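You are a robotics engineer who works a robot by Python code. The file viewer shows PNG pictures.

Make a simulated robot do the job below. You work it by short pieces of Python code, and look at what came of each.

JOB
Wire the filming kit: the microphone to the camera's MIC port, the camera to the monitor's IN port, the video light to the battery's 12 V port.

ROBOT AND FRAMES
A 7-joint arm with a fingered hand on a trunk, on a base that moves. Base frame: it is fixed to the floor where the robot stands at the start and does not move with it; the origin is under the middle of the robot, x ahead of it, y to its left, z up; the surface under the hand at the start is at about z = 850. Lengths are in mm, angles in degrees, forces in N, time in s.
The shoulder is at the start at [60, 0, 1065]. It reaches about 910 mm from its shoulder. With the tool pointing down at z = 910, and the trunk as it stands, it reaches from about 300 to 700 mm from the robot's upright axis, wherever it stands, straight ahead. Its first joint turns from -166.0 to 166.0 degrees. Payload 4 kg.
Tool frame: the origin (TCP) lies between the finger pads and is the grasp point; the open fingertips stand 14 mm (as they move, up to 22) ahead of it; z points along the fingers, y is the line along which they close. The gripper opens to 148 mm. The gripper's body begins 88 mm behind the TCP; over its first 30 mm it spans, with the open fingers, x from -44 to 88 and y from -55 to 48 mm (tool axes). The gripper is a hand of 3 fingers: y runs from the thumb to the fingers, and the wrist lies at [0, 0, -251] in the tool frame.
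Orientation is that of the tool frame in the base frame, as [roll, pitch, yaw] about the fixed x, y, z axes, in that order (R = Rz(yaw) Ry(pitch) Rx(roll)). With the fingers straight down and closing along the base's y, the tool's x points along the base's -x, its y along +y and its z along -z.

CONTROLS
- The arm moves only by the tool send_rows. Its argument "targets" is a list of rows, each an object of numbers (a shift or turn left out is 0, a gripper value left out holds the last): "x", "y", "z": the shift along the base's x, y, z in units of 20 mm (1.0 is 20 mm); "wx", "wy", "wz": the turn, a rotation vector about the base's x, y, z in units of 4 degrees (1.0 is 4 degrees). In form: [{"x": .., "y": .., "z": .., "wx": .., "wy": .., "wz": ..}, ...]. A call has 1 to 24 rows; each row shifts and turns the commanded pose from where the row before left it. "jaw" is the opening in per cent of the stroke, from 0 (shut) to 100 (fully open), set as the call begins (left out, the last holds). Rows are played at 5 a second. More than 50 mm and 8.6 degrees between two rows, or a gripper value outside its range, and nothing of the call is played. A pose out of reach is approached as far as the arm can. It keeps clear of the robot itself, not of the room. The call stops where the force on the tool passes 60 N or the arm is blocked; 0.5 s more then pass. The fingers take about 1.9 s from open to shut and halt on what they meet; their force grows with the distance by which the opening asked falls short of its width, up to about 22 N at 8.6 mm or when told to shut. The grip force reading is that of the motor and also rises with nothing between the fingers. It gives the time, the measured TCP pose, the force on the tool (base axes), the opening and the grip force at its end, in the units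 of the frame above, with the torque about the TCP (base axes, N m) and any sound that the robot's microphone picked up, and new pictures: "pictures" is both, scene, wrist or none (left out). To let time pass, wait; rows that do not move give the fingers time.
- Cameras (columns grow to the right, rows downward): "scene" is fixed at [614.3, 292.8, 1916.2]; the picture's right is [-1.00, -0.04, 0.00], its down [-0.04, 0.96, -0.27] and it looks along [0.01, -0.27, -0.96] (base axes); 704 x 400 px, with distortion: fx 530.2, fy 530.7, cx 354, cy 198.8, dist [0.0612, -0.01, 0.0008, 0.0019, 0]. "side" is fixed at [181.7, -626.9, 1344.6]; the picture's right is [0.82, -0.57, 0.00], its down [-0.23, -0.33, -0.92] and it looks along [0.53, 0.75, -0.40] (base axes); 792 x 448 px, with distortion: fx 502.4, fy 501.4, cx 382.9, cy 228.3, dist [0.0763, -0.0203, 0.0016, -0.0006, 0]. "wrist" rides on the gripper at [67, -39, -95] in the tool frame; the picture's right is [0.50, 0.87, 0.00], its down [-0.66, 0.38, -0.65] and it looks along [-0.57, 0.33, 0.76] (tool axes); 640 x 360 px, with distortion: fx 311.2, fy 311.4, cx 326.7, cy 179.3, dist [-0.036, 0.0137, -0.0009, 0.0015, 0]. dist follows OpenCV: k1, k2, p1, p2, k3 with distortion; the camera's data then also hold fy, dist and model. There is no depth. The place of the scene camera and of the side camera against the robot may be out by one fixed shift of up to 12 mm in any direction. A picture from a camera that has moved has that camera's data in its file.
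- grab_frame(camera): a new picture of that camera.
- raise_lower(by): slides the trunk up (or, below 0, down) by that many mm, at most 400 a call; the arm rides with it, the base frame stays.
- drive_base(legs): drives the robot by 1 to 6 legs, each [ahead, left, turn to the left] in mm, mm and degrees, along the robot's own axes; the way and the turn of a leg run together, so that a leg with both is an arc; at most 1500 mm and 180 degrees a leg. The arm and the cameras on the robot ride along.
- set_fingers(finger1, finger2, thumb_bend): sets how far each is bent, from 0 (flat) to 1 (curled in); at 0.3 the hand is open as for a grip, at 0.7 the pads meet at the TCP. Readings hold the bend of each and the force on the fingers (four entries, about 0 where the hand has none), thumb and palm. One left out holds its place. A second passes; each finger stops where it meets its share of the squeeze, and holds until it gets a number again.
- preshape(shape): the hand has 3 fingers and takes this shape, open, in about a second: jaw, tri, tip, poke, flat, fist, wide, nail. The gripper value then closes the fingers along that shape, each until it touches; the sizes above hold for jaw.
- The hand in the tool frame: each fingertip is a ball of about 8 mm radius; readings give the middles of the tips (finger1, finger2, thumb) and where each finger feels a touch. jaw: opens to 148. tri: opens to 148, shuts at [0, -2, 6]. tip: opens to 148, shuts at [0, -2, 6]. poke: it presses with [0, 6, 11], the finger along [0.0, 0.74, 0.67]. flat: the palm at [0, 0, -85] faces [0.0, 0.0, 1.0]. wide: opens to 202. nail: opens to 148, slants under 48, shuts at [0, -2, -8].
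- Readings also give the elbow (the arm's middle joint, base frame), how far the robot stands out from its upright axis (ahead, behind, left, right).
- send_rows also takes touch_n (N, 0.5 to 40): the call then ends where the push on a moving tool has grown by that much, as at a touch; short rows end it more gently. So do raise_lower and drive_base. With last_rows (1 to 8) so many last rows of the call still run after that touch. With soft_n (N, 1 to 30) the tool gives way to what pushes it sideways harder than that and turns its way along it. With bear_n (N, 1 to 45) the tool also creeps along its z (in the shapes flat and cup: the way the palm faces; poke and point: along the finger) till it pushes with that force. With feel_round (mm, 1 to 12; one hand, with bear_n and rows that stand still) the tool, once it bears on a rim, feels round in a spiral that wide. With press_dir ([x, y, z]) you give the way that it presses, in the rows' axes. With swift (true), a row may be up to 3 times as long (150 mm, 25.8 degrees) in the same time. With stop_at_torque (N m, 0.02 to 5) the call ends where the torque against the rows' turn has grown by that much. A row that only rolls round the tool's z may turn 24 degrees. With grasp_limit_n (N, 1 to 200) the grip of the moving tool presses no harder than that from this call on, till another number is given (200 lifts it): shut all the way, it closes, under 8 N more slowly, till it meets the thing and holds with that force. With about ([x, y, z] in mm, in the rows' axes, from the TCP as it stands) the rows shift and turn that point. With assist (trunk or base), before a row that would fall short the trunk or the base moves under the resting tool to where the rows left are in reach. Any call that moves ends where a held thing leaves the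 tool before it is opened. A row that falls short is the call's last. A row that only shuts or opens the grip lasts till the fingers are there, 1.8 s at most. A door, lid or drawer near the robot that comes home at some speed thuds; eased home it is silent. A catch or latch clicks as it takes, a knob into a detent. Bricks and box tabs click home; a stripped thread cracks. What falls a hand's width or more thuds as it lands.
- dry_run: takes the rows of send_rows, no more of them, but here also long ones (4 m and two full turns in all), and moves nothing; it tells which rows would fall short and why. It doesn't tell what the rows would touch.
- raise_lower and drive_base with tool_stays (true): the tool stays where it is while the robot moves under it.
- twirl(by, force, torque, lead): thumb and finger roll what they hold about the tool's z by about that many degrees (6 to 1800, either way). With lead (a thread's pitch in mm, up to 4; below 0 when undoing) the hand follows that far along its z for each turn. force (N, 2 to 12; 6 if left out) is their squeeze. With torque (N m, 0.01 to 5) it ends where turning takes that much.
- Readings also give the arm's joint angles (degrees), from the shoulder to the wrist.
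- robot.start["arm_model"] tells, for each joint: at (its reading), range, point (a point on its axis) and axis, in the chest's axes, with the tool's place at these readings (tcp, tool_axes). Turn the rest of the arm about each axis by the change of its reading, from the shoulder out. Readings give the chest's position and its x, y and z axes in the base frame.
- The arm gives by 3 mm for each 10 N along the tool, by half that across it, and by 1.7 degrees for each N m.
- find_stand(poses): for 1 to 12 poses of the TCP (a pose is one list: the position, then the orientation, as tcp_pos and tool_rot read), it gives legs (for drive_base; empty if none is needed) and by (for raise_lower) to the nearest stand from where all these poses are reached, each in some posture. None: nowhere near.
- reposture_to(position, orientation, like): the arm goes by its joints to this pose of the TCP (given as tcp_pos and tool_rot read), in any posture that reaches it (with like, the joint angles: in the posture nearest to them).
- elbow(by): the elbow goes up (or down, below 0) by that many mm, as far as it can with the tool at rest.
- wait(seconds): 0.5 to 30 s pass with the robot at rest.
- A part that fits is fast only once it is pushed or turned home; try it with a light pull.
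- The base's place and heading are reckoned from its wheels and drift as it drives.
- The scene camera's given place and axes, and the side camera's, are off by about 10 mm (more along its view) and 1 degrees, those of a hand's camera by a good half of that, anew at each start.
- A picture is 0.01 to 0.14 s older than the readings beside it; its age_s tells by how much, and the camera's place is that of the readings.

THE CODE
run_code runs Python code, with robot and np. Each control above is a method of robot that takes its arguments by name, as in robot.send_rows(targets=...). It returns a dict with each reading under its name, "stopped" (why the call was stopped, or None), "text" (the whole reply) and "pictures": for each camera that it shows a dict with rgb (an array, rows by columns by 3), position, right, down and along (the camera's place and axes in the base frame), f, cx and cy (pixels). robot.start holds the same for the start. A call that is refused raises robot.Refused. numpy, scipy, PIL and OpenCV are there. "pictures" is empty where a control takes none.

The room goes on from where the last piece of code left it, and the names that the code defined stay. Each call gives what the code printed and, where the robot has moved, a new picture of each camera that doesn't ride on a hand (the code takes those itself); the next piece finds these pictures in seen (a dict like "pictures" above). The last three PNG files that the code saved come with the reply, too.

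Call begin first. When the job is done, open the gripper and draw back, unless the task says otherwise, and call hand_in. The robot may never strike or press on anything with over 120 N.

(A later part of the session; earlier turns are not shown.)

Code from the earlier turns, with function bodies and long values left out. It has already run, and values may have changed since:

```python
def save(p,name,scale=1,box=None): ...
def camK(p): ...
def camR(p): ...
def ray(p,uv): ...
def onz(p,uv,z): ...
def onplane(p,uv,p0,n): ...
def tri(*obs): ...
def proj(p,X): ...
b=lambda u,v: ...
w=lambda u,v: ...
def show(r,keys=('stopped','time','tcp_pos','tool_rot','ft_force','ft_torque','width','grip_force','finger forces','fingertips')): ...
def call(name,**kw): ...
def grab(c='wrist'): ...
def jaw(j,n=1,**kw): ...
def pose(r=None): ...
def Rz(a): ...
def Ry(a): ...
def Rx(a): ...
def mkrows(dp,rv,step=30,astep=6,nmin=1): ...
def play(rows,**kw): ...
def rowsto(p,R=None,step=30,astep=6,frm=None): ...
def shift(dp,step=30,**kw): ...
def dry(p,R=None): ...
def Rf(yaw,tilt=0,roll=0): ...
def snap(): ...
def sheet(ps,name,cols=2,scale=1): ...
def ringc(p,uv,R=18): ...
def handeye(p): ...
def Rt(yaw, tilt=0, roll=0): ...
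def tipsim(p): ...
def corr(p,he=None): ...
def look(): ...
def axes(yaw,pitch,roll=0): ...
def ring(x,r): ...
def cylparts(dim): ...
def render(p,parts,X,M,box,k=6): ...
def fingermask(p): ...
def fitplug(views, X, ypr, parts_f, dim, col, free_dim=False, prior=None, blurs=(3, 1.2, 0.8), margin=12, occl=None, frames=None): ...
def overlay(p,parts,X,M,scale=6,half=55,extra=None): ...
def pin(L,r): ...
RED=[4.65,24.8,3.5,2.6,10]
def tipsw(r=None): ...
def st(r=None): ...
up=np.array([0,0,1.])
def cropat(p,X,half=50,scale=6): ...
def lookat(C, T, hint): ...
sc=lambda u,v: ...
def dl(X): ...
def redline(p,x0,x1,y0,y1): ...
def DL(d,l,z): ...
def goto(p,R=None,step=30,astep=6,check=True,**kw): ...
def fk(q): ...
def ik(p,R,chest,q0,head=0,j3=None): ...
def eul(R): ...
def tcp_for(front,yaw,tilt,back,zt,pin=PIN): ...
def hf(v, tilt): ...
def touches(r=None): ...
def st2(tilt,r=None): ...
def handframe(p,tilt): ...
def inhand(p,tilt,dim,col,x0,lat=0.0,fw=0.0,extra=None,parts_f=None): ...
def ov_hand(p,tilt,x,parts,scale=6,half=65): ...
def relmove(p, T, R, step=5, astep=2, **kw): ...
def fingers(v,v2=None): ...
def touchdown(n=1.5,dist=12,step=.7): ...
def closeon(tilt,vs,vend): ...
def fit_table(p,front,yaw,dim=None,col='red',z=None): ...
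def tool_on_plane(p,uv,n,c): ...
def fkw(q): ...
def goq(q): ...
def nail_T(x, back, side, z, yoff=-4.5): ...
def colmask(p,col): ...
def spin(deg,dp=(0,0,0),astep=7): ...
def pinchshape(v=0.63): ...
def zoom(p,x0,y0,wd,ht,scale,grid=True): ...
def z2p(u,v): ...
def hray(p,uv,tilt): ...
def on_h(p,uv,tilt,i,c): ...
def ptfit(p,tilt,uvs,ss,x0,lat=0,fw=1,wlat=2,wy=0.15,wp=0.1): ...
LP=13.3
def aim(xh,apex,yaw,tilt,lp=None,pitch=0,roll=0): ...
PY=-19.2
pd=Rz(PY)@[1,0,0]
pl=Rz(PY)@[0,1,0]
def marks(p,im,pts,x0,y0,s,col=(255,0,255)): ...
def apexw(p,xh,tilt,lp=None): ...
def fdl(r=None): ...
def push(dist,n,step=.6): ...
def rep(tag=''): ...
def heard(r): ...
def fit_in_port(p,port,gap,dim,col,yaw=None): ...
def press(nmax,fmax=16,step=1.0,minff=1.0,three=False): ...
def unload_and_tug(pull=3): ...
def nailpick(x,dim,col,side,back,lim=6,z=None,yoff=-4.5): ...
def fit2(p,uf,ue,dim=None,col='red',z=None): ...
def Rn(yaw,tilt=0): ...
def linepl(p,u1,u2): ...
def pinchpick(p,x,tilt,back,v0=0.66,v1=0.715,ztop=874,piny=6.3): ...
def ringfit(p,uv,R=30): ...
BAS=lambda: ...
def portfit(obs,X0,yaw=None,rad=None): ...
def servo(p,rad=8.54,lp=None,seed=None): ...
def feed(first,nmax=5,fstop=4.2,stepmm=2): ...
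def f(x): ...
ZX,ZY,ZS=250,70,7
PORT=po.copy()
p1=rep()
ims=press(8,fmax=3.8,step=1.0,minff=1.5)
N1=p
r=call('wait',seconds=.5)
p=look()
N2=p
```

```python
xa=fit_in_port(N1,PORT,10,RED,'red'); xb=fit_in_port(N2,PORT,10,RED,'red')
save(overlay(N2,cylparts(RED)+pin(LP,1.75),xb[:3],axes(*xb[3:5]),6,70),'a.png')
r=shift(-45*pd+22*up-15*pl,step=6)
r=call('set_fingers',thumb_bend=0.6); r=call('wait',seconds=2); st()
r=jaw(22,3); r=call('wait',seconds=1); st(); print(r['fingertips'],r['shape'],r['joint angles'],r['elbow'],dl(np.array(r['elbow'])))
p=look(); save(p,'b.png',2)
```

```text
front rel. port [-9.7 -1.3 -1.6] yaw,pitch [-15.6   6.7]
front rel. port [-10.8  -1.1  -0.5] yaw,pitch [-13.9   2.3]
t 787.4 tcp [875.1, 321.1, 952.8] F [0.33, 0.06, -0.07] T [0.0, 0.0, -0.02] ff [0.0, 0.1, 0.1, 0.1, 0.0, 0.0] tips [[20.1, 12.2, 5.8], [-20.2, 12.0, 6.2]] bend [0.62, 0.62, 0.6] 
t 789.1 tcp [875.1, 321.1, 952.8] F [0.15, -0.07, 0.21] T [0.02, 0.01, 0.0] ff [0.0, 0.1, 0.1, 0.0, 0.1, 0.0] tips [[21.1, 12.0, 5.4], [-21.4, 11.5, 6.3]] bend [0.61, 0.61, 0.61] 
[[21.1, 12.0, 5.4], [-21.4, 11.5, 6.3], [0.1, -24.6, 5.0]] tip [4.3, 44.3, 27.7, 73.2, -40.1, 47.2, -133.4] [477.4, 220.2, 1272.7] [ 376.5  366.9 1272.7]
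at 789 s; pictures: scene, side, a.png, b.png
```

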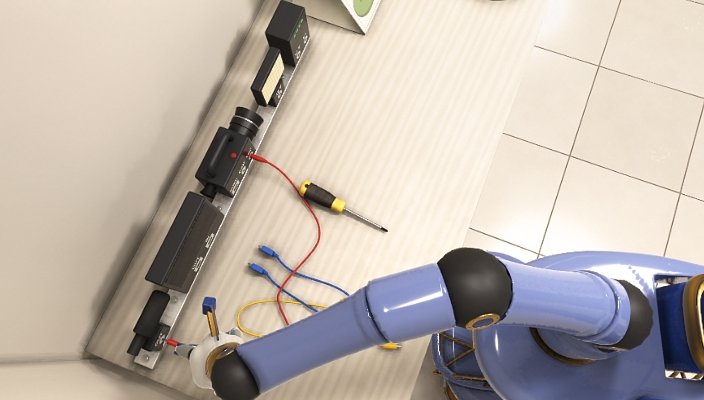

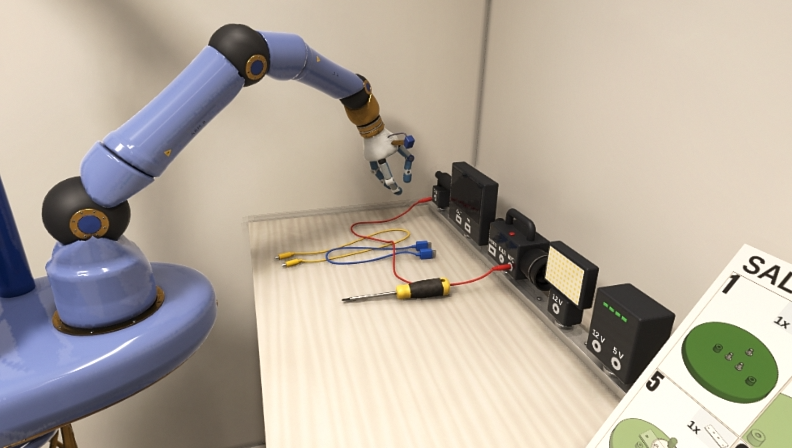

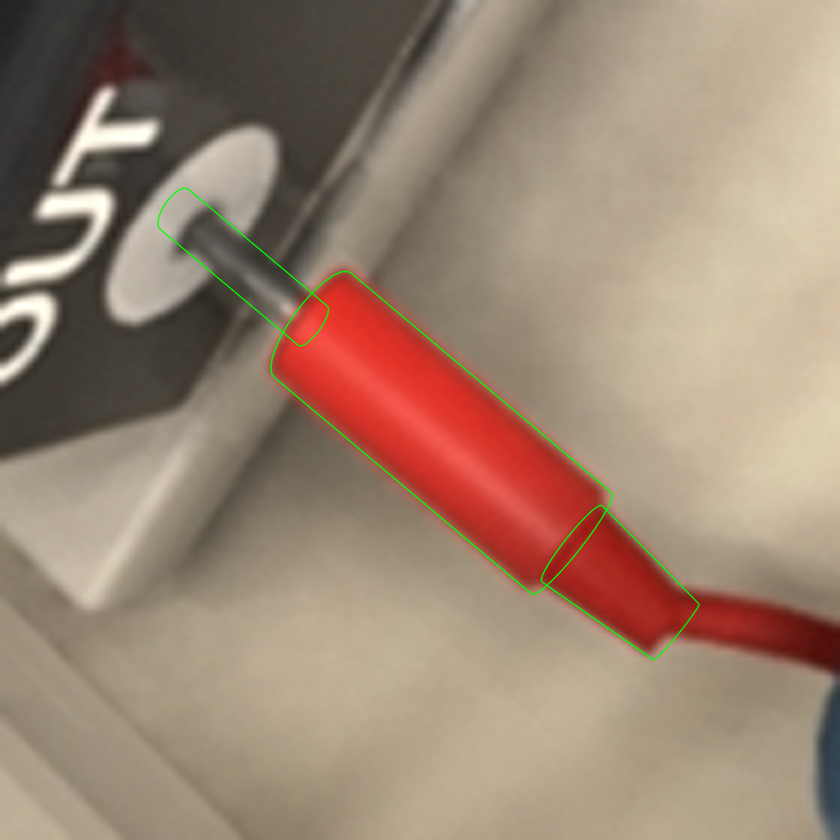

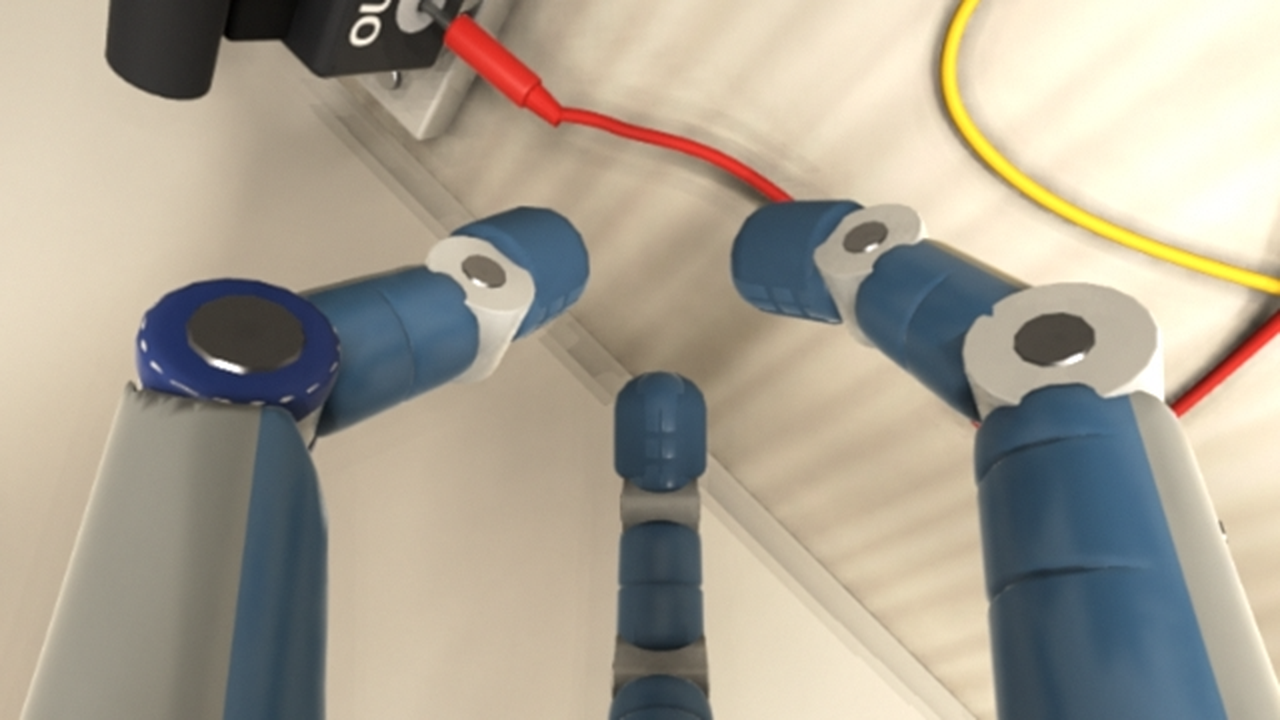

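```python
for t in (40,50,59,68):
    r=goto(PORT-65*pd+48*up-3*pl,Rt(PY,t),step=10,astep=3,touch_n=4); heard(r)
    e=dl(np.array(r['elbow'])); print(t,r['joint angles'],e)
    if e[1]>560 or r['stopped']: break
p=look(); save(p,'a.png',2)
```

```text
40 [-6.7, 45.5, 13.4, 74.0, -53.9, 37.7, -110.1] [ 367.7  406.6 1263.8]
50 [-17.4, 42.9, -0.9, 83.7, -71.0, 28.1, -85.4] [ 335.7  438.3 1275.9]
59 [-27.1, 44.0, -13.1, 89.7, -95.3, 25.2, -55.2] [ 316.9  468.5 1271.1]
68 [-29.9, 46.4, -14.8, 93.3, -114.4, 33.6, -33.5] [ 313.9  481.5 1260.1]
at 795 s; pictures: scene, side, a.png
```

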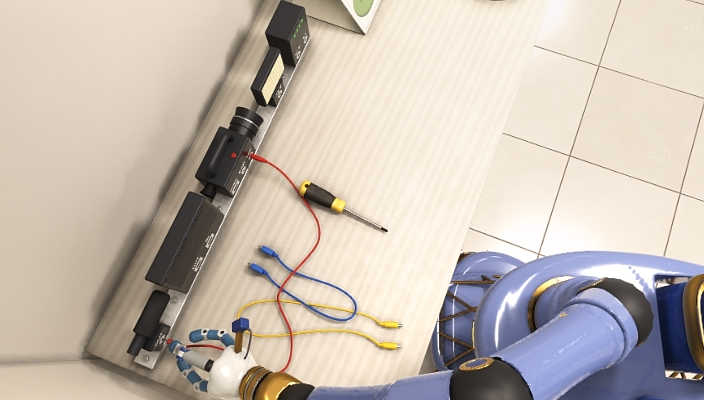

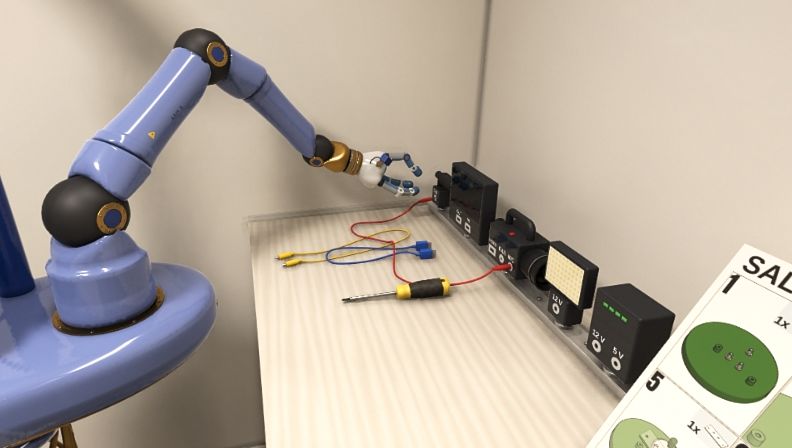

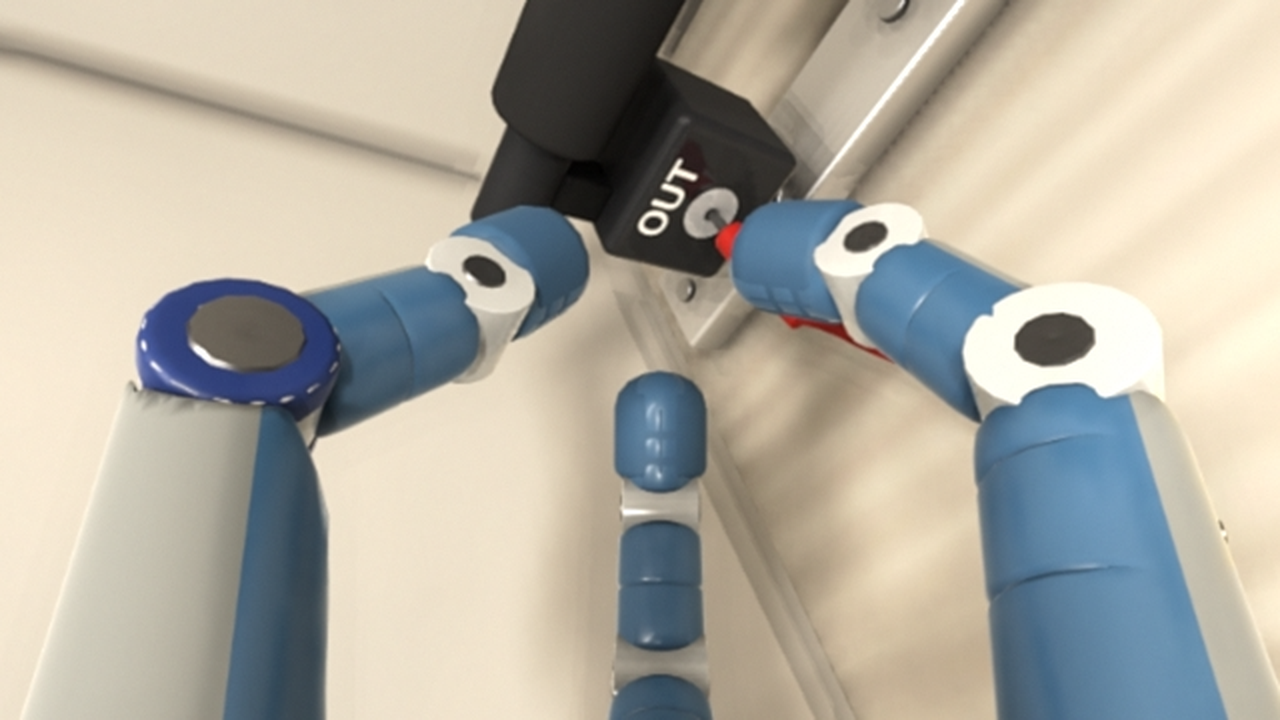

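```python
TILT=68; R=Rt(PY,68); TC=np.array([0,-.5,6])
G=xb[:3]-19.5*axes(*xb[3:5])[:,0]-1*up; print((G-PORT)@BAS())
r=goto(G-R@TC+16*up-10*pd,R,step=4,astep=2,touch_n=2); heard(r); r=call('wait',seconds=.5); p=look()
po,e=portfit([(p,ringfit(p,proj(p,PORT)[0]))],PORT,PY,8.54); print(po,e,(po[:3]-PORT)@BAS())
x=fit_in_port(p,po[:3] if e<1 else PORT,10,RED,'red')
save(overlay(p,cylparts(RED)+pin(LP,1.75),x[:3],axes(*x[3:5]),6,70),'a.png'); save(p,'b.png',2)
```

```text
[-30.2  -2.9  -2.3]
[944.4 290.7 919.9 -12.6   8.5] 4.336370992382495 [-30.6 -16.7  17.9]
front rel. port [-10.1  -1.2  -1. ] yaw,pitch [-16.7   9.1]
at 798 s; pictures: scene, side, a.png, b.png
```

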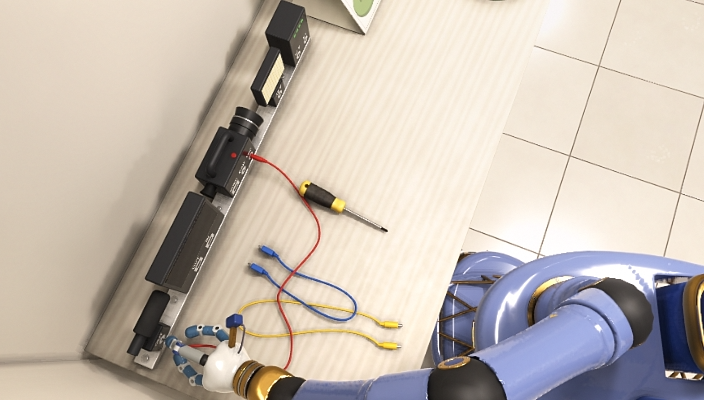

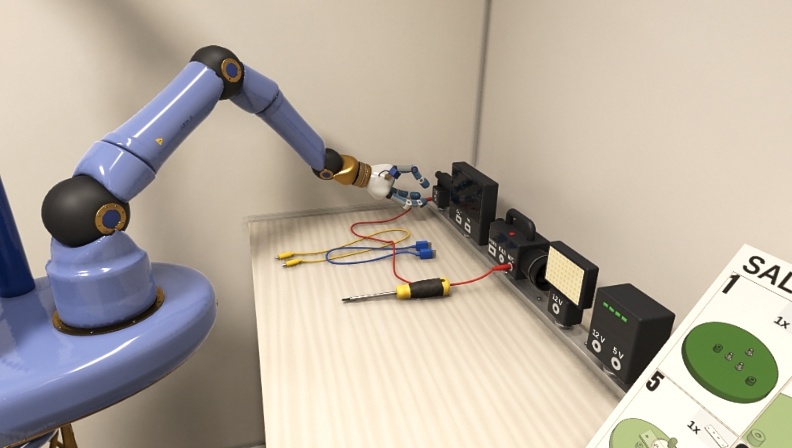

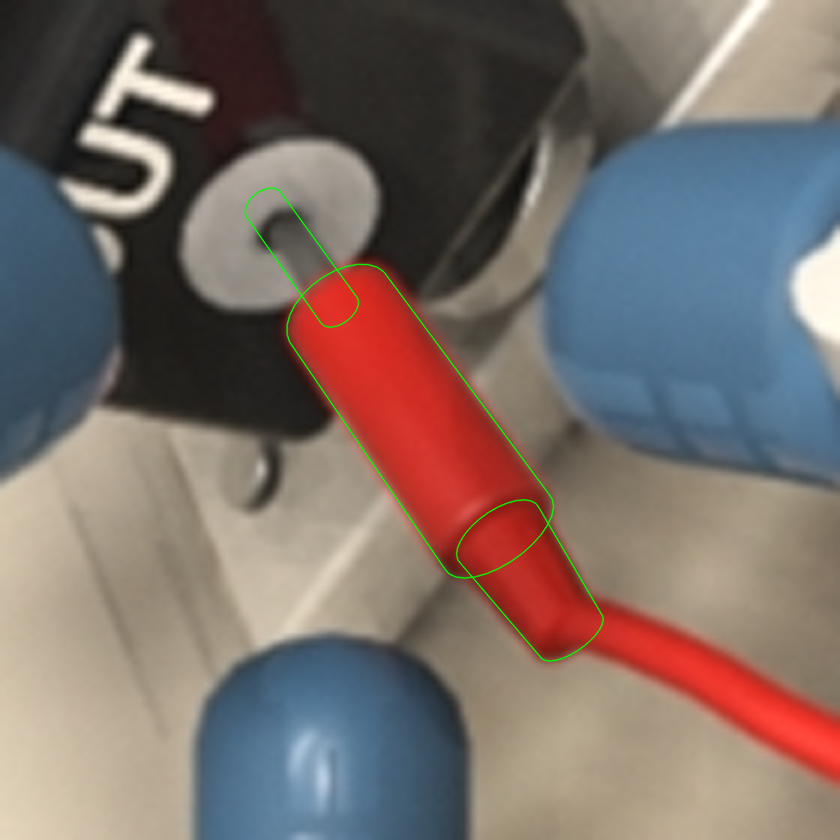

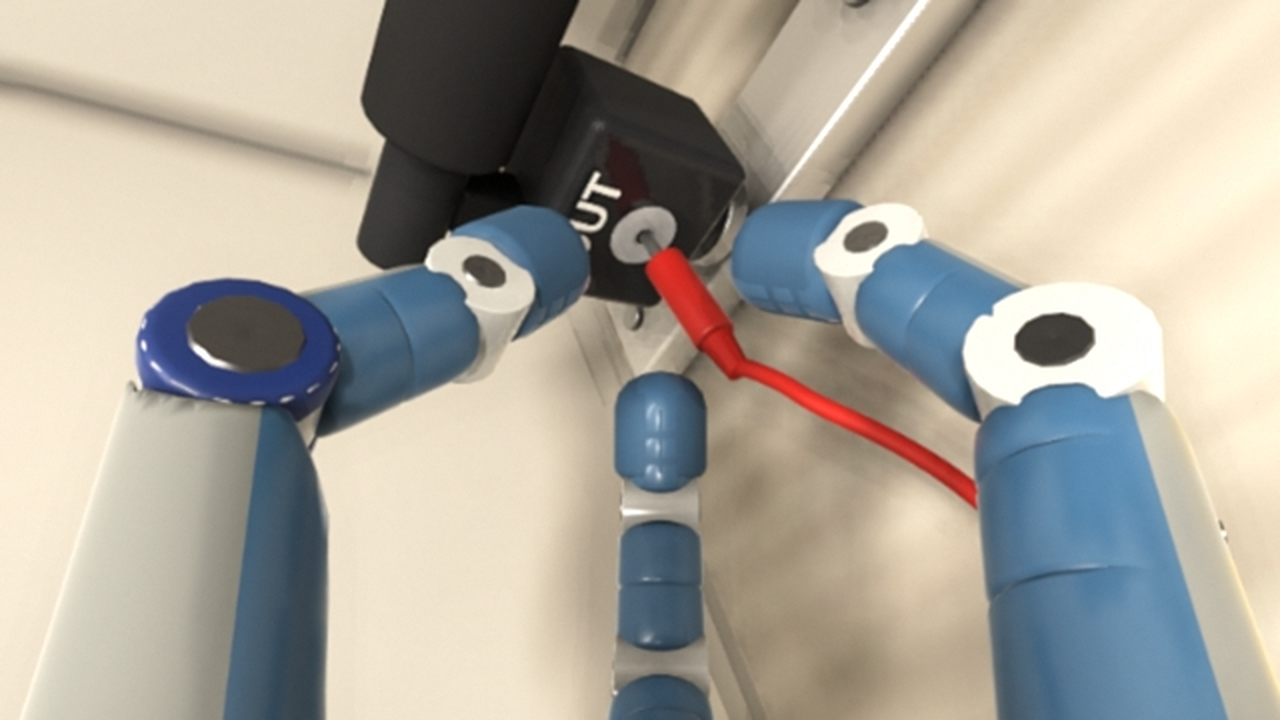

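```python
G=PORT-29*pd-1.3*pl-2.4*up
r=relmove(p,G-R@TC,R,2,1,touch_n=2); heard(r); p=rep(); a=zoom(p,ZX,ZY+20,150,140,4)
r=call('send_rows',targets=[{}]*10,jaw=0,grasp_limit_n=6); heard(r); p=rep(); st(); b=zoom(p,ZX,ZY+20,150,140,4)
sheet([a,b],'a.png')
```

```text
tcp [-34.3   0.2  -0.8] F [ 0.2 -0.2  0. ] ff [0.0, 0.0] tips [  0.5 -21.1 -13.1] [  1.5  21.4 -13. ]
 tcp [-34.6   0.4  -1. ] F [ 0.1 -0.   0. ] ff [6.7, 7.0] tips [ 4.2 -8.9 -7.2] [ 3.8 10.7 -7.4]
t 804.4 tcp [946.5, 308.5, 900.9] F [0.04, -0.05, 0.0] T [0.02, 0.0, 0.01] ff [6.7, 7.0, 0.0, 0.0, 3.5, 0.0] tips [[8.9, 5.1, 6.6], [-10.7, 5.4, 6.3]] bend [0.68, 0.68, 0.68] 
   > touch: [[4.7, 4.0, 5.5], [-5.8, 5.1, 5.8], [0.0, -3.5, 7.7]]
at 804 s; pictures: scene, side, a.png
```

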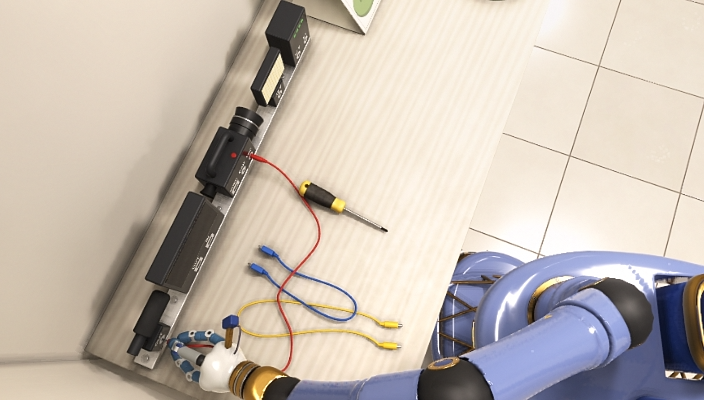

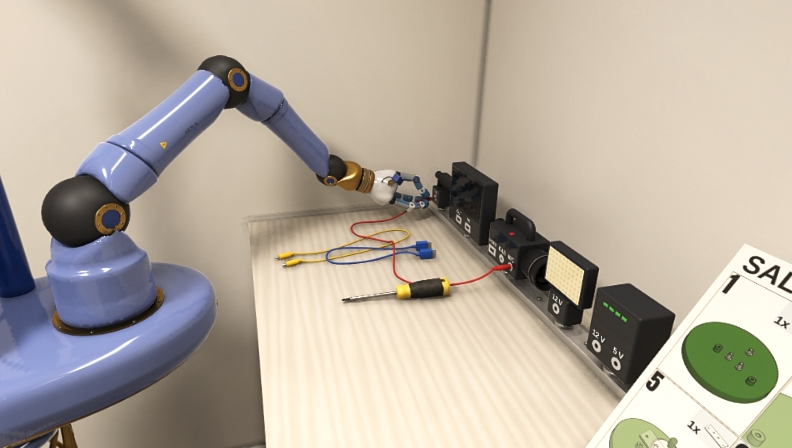

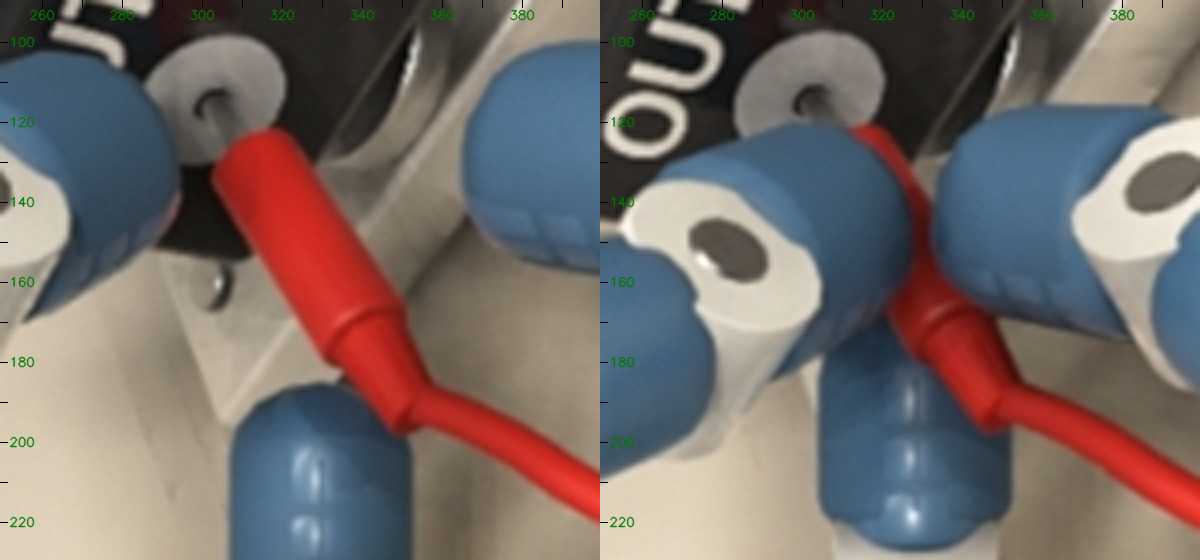

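```python
r=call('send_rows',targets=[{}]*5,jaw=0,grasp_limit_n=14); st()
r=shift(2*up+0.7*pl+0.5*pd,step=.5); p=rep()
ZY=90
ims=press(16,fmax=20,three=True); sheet(ims,'a.png',4)
```

```text
t 805.5 tcp [946.5, 308.5, 901.0] F [0.27, 0.16, 0.44] T [0.0, -0.07, -0.01] ff [13.4, 14.1, 0.1, 0.1, 10.2, 0.1] tips [[8.9, 5.4, 5.4], [-10.7, 5.4, 6.3]] bend [0.69, 0.68, 0.68] 
   > touch: [[3.8, 4.9, 5.4], [-5.5, 3.8, 4.9], [-0.3, -3.9, 7.9]]
 tcp [-34.2   0.3   1.4] F [-0.1 -0.  -0.4] ff [14.7, 15.2] tips [ 3.  -8.9 -7. ] [ 3.6 10.1 -7.7]
0 tcp [-33.6   1.6   1.8] F [-1.6 -0.3 -0.2] ff [15.8 16.1  8.3] tips [ 3.  -8.9 -7. ] [ 3.6 10.1 -7.7] [7.1 0.1 5.1]
1 tcp [-33.    1.4   1.7] F [-2.7 -0.3 -0.1] ff [15.9 16.3  8.8] tips [ 3.  -8.9 -7. ] [ 3.6 10.1 -7.7] [7.1 0.1 5.1]
2 tcp [-32.3   1.4   1.9] F [-3.  -0.1  0. ] ff [16.2 16.6  8.8] tips [ 3.  -8.9 -7. ] [ 3.6 10.1 -7.7] [7.1 0.1 5.1]
3 tcp [-32.1   1.8   1.8] F [-4. -0. -0.] ff [16.3 17.   8.5] tips [ 3.  -7.5 -7.9] [ 3.6 10.1 -7.7] [7.1 0.1 5.1]
4 tcp [-30.3   0.7   0.5] F [-3.2 -0.1  0.3] ff [16.6 17.1  8.3] tips [ 3.  -7.5 -7.9] [ 2.4 10.4 -8.7] [7.1 0.1 5.1]
5 tcp [-29.2   1.2   2.1] F [-3.2  0.2 -0.1] ff [16.5 17.1  7.6] tips [ 3.  -7.5 -7.9] [ 2.4 10.4 -8.7] [7.1 0.1 5.1]
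6 tcp [-28.8   1.5   1.8] F [-5.5 -0.5  0.4] ff [16.7 17.1  7.5] tips [ 3.  -7.5 -7.9] [ 2.4 10.4 -8.7] [7.1 0.1 5.1]
7 tcp [-28.6   0.6   1.2] F [-7.3  0.1  0.9] ff [17.  17.5  7.6] tips [ 3.  -7.5 -7.9] [ 2.4 10.4 -8.7] [7.1 0.1 5.1]
8 tcp [-28.3   0.6   1.3] F [-8.2  0.1  0.2] ff [17.  17.6  7.4] tips [ 3.  -7.5 -7.9] [ 2.4 10.4 -8.7] [7.1 0.1 5.1]
9 tcp [-27.3   3.2   2.4] F [-8.3  0.1  0.2] ff [17.4 18.4  8.1] tips [ 3.2 -8.8 -8.1] [ 3.2 10.  -7.8] [7.1 0.1 5.1]
10 tcp [-27.2   3.1   2.7] F [-8.5 -0.2  0.1] ff [17.4 18.4  8.2] tips [ 3.2 -8.8 -8.1] [ 3.2 10.  -7.8] [7.1 0.1 5.1]
11 tcp [-27.    2.2   3. ] F [-10.1  -0.7   0.5] ff [17.5 18.7  8.1] tips [ 3.2 -8.8 -8.1] [ 1.9  9.4 -8.1] [7.1 0.1 5.1]
12 tcp [-26.5   2.2   2.7] F [-11.1  -0.1   0.9] ff [17.4 18.8  8.8] tips [ 3.2 -8.8 -8.1] [ 1.9  9.4 -8.1] [7.1 0.1 5.1]
   heard: snap
13 tcp [-24.7   1.2   2. ] F [-7.6 -0.5  0.3] ff [17.1 18.2  7.8] tips [ 3.2 -8.8 -8.1] [ 2.8  9.6 -9.2] [7.1 0.1 5.1]
at 824 s; pictures: scene, side, a.png
```

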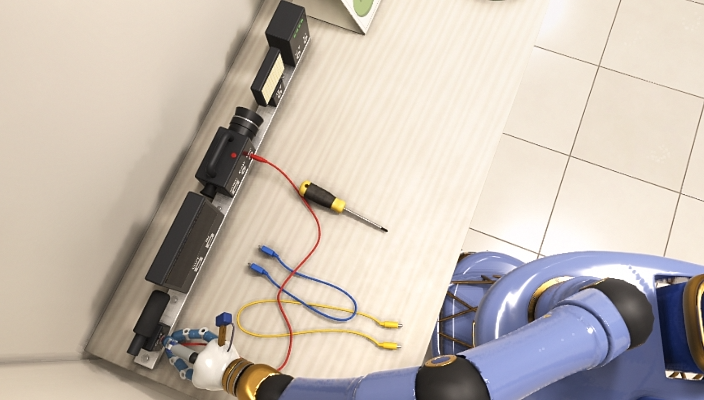

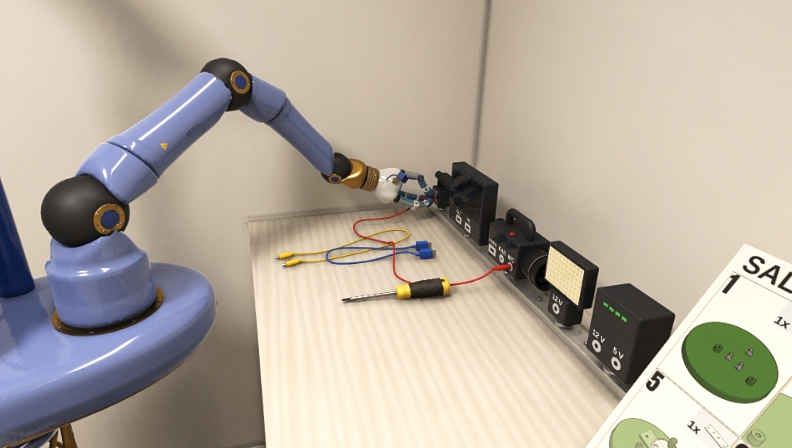

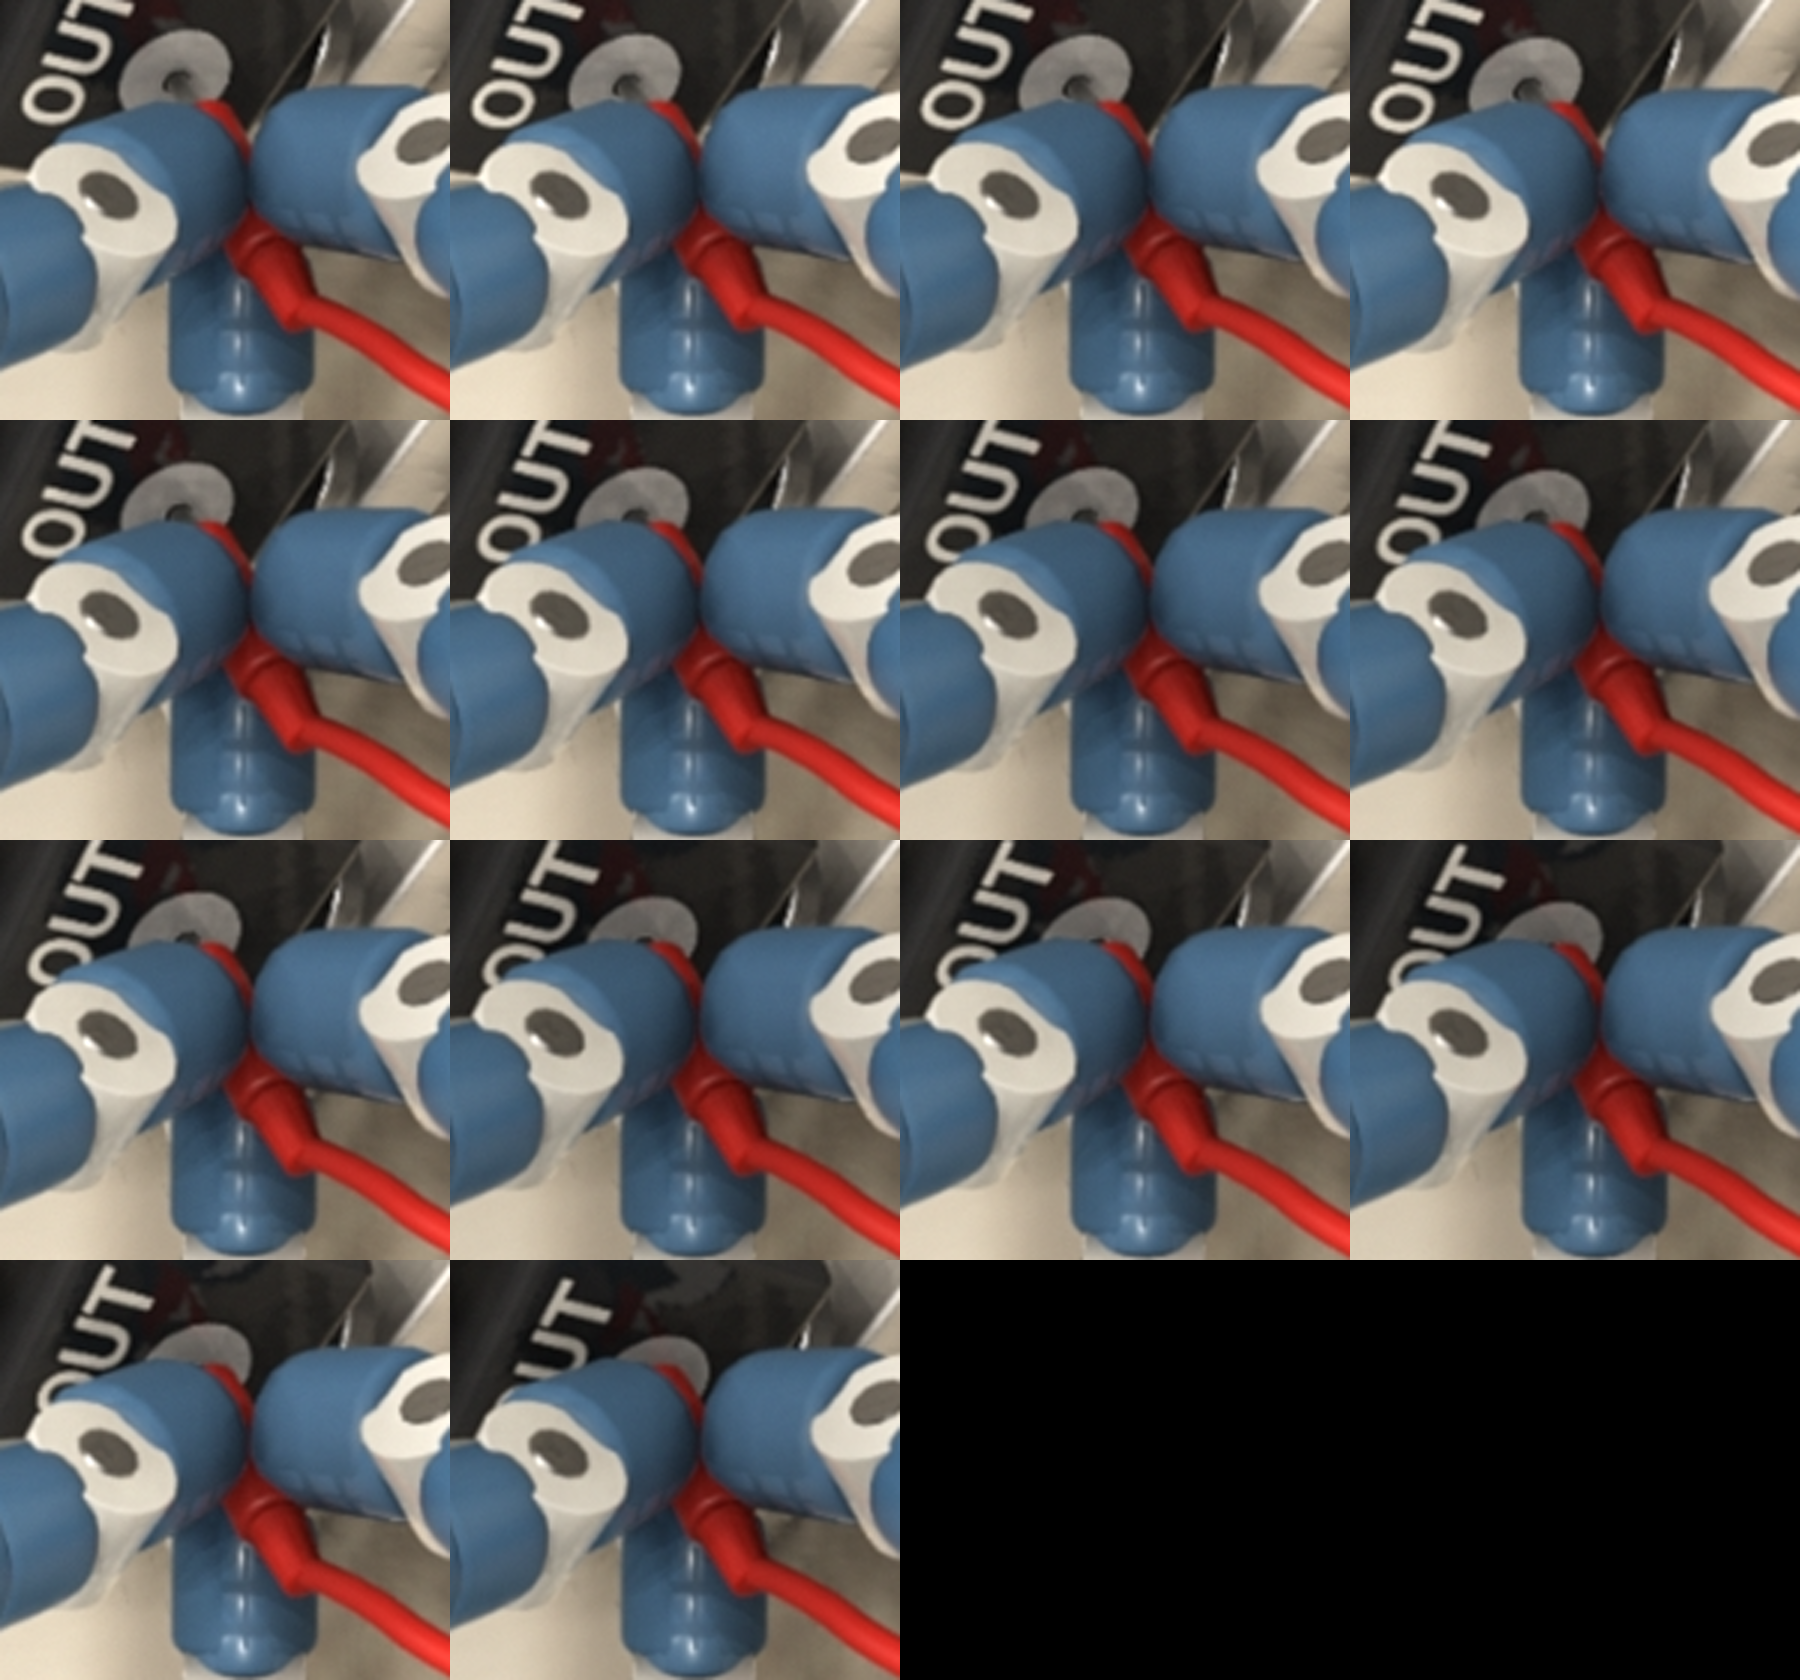

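```python
ims=press(5,fmax=14,three=True); unload_and_tug(3)
r=jaw(22,5); r=call('wait',seconds=.5); st()
r=shift(-14*pd+14*up,step=3); r=call('wait',seconds=.5); p=look(); x=fit_in_port(p,PORT,0,RED,'red'); save(p,'a.png',2)
r=shift(-35*pd+40*up,step=6)
```

```text
0 tcp [-22.9   1.2   1.4] F [-8.9  0.5  0.5] ff [17.1 18.4  7.6] tips [ 3.7 -8.  -8. ] [ 2.8  9.6 -9.2] [7.1 0.1 5.1]
1 tcp [-22.7   1.3   1.3] F [-10.9   0.1   1.3] ff [17.5 18.6  8.7] tips [ 3.7 -8.  -8. ] [ 1.2  9.2 -7.2] [7.1 0.1 5.1]
2 tcp [-22.6   1.3   1.7] F [-11.8  -0.    0.3] ff [17.8 18.7  7.7] tips [ 3.7 -8.  -8. ] [ 1.2  9.2 -7.2] [7.1 0.1 5.1]
3 tcp [-20.4   2.2   2.8] F [-13.   -0.6  -0.3] ff [18.5 18.6  6.4] tips [ 3.7 -8.  -8. ] [ 3.1  9.9 -8.9] [ 7.3 -0.   5.2]
4 tcp [-20.1   2.3   3. ] F [-15.6  -0.4   0.4] ff [18.7 19.4  7.7] tips [ 3.4 -8.  -8.9] [ 2.4 10.2 -8.1] [ 7.1 -0.   4.7]
tug 10 [-23.2   1.    1.8] [3.5 3.2 1.6]
rest [2.2 2.4 0.2]
t 853.2 tcp [957.3, 305.2, 903.9] F [-0.27, -0.02, -0.51] T [-0.02, -0.04, -0.01] ff [0.1, 0.1, 0.1, 0.0, 0.0, 0.0] tips [[20.8, 12.5, 5.8], [-20.9, 12.6, 4.6]] bend [0.62, 0.61, 0.61] 
front rel. port [ 0.6 -0.9  0.4] yaw,pitch [-18.7   4.1]
at 858 s; pictures: scene, side, a.png
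```

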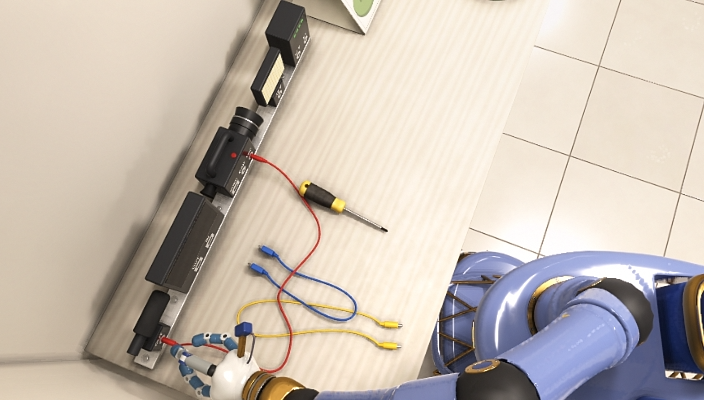

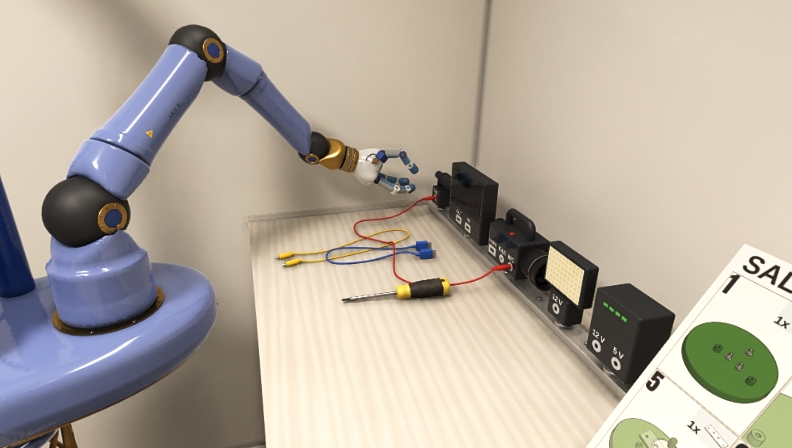

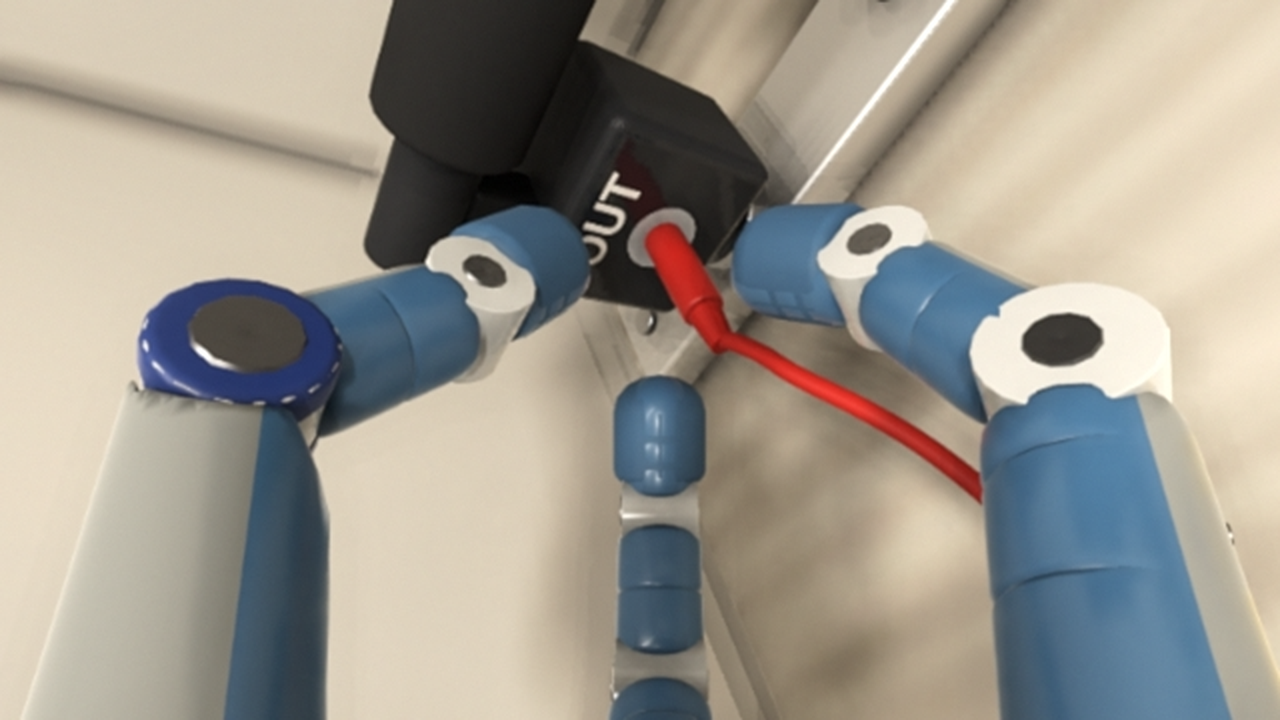

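```python
MOUT=PORT.copy()
r=goto(DL(735,560,975),Rt(PY,62),step=15,astep=3)
r=goto(DL(750,440,955),Rt(PY,62),step=15,astep=3); r=call('wait',seconds=.5); B1=look(); print(r['joint angles'],dl(np.array(r['elbow'])))
r=goto(DL(780,440,925),Rt(PY,66),step=8,astep=3,touch_n=3); heard(r); r=call('wait',seconds=.5); B2=look(); print(r['joint angles'],dl(np.array(r['elbow'])))
save(B1,'a.png',2); save(B2,'b.png',2)
```

```text
[-10.2, 32.6, -9.9, 112.9, -144.2, 28.7, -17.2] [ 318.6  383.7 1317.8]
[-6.3, 40.8, -6.9, 107.9, -150.4, 35.2, -11.6] [ 359.2  388.4 1284. ]
at 864 s; pictures: scene, side, a.png, b.png
```

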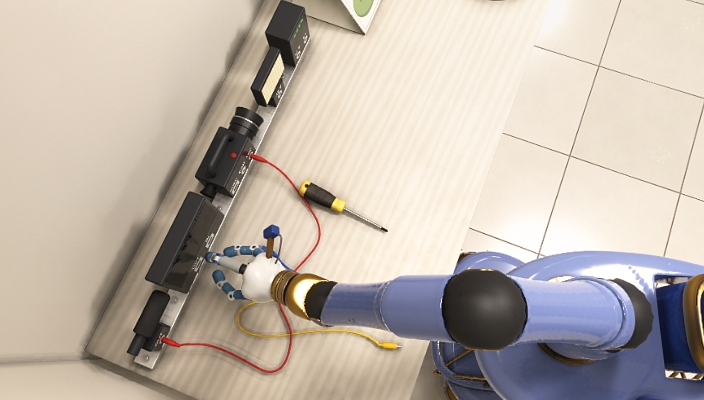

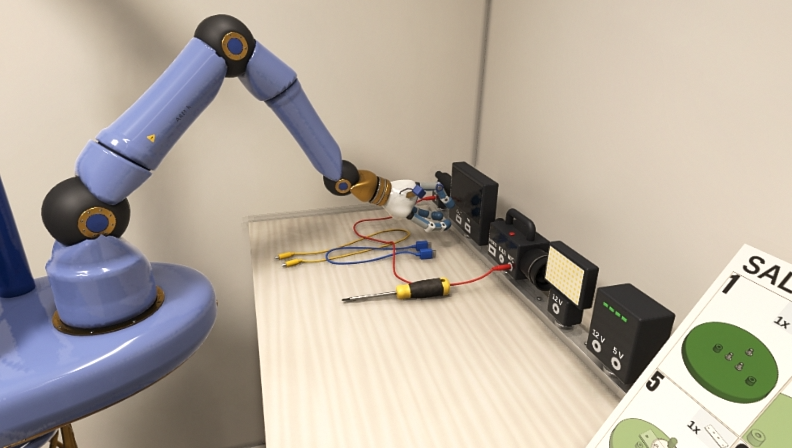

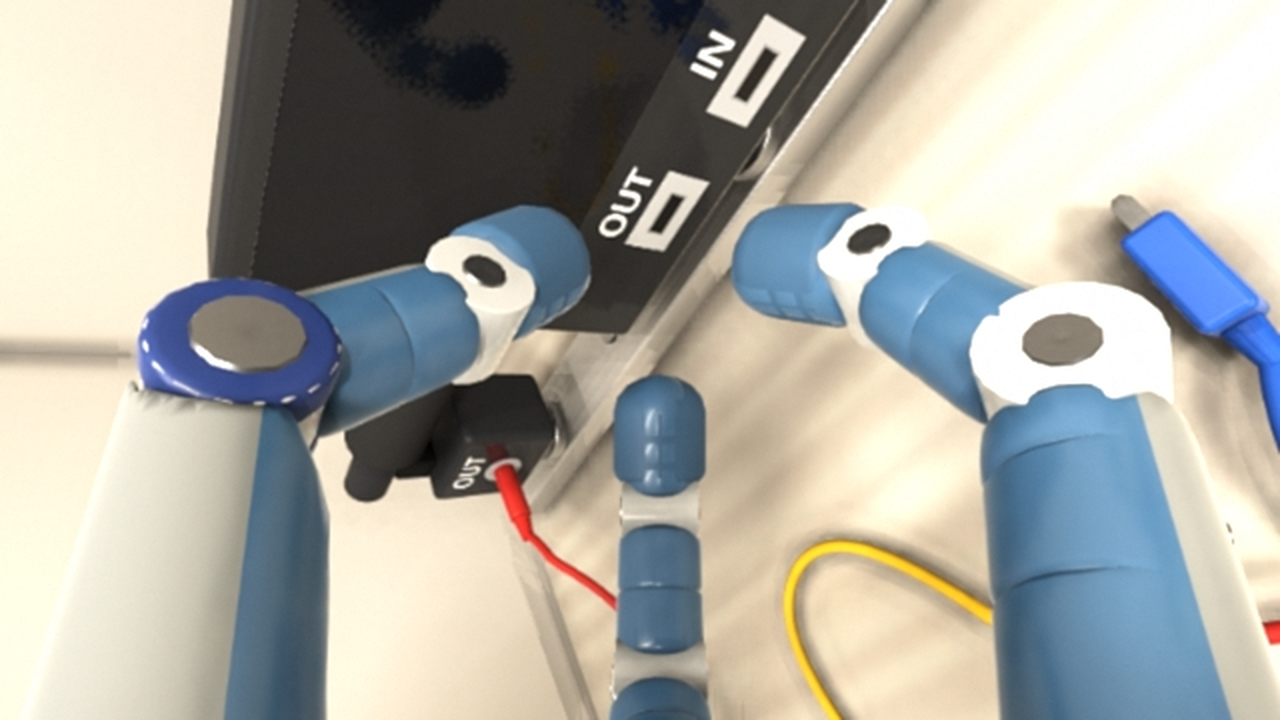

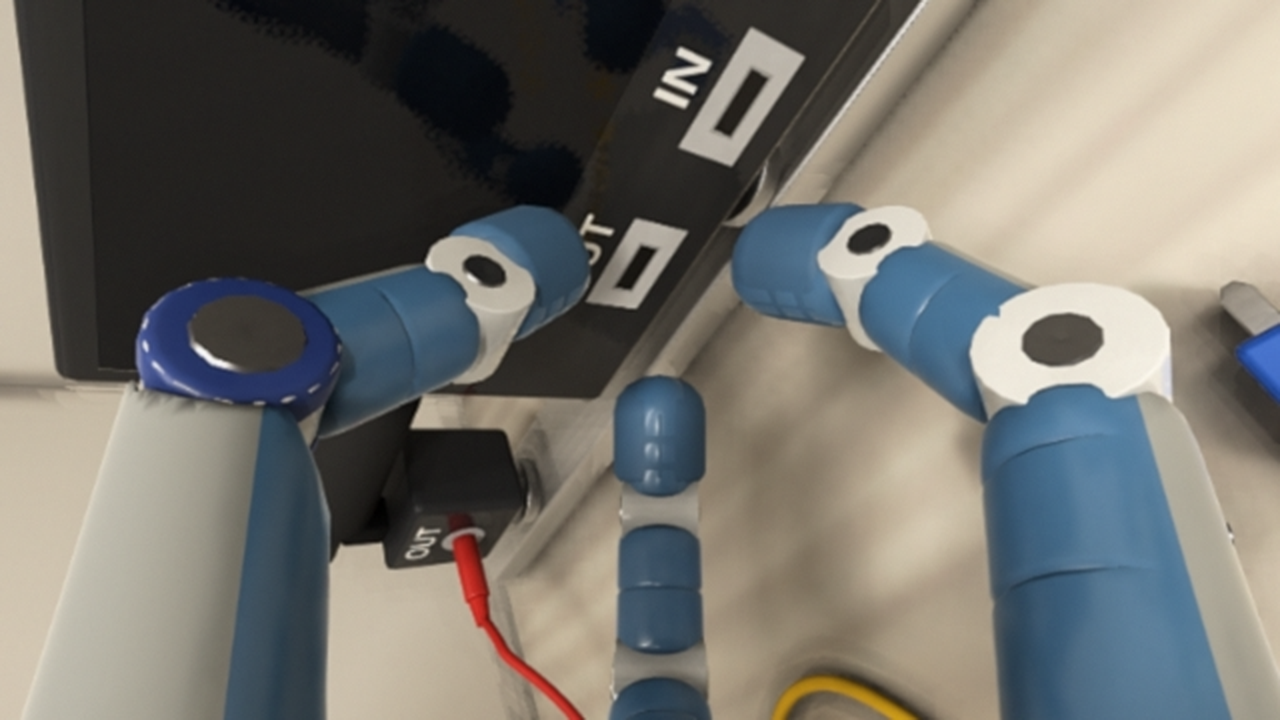

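```python
a=zoom(B2,325,5,90,90,8); b=zoom(B1,545,85,90,90,8)
r=goto(DL(765,400,945),Rt(PY,64),step=10,astep=3); r=call('wait',seconds=.5); B3=look()
r=goto(DL(772,335,945),Rt(PY,62),step=10,astep=3,touch_n=3); heard(r); r=call('wait',seconds=.5); B4=look(); print(r['joint angles'],dl(np.array(r['elbow'])))
sheet([a,b],'a.png'); save(B3,'b.png',2); save(B4,'c.png',2)
```

```text
[20.4, 33.8, 9.3, 114.0, -163.7, 31.1, -15.1] [ 349.2  283.6 1314.4]
at 870 s; pictures: scene, side, a.png, b.png, c.png
```

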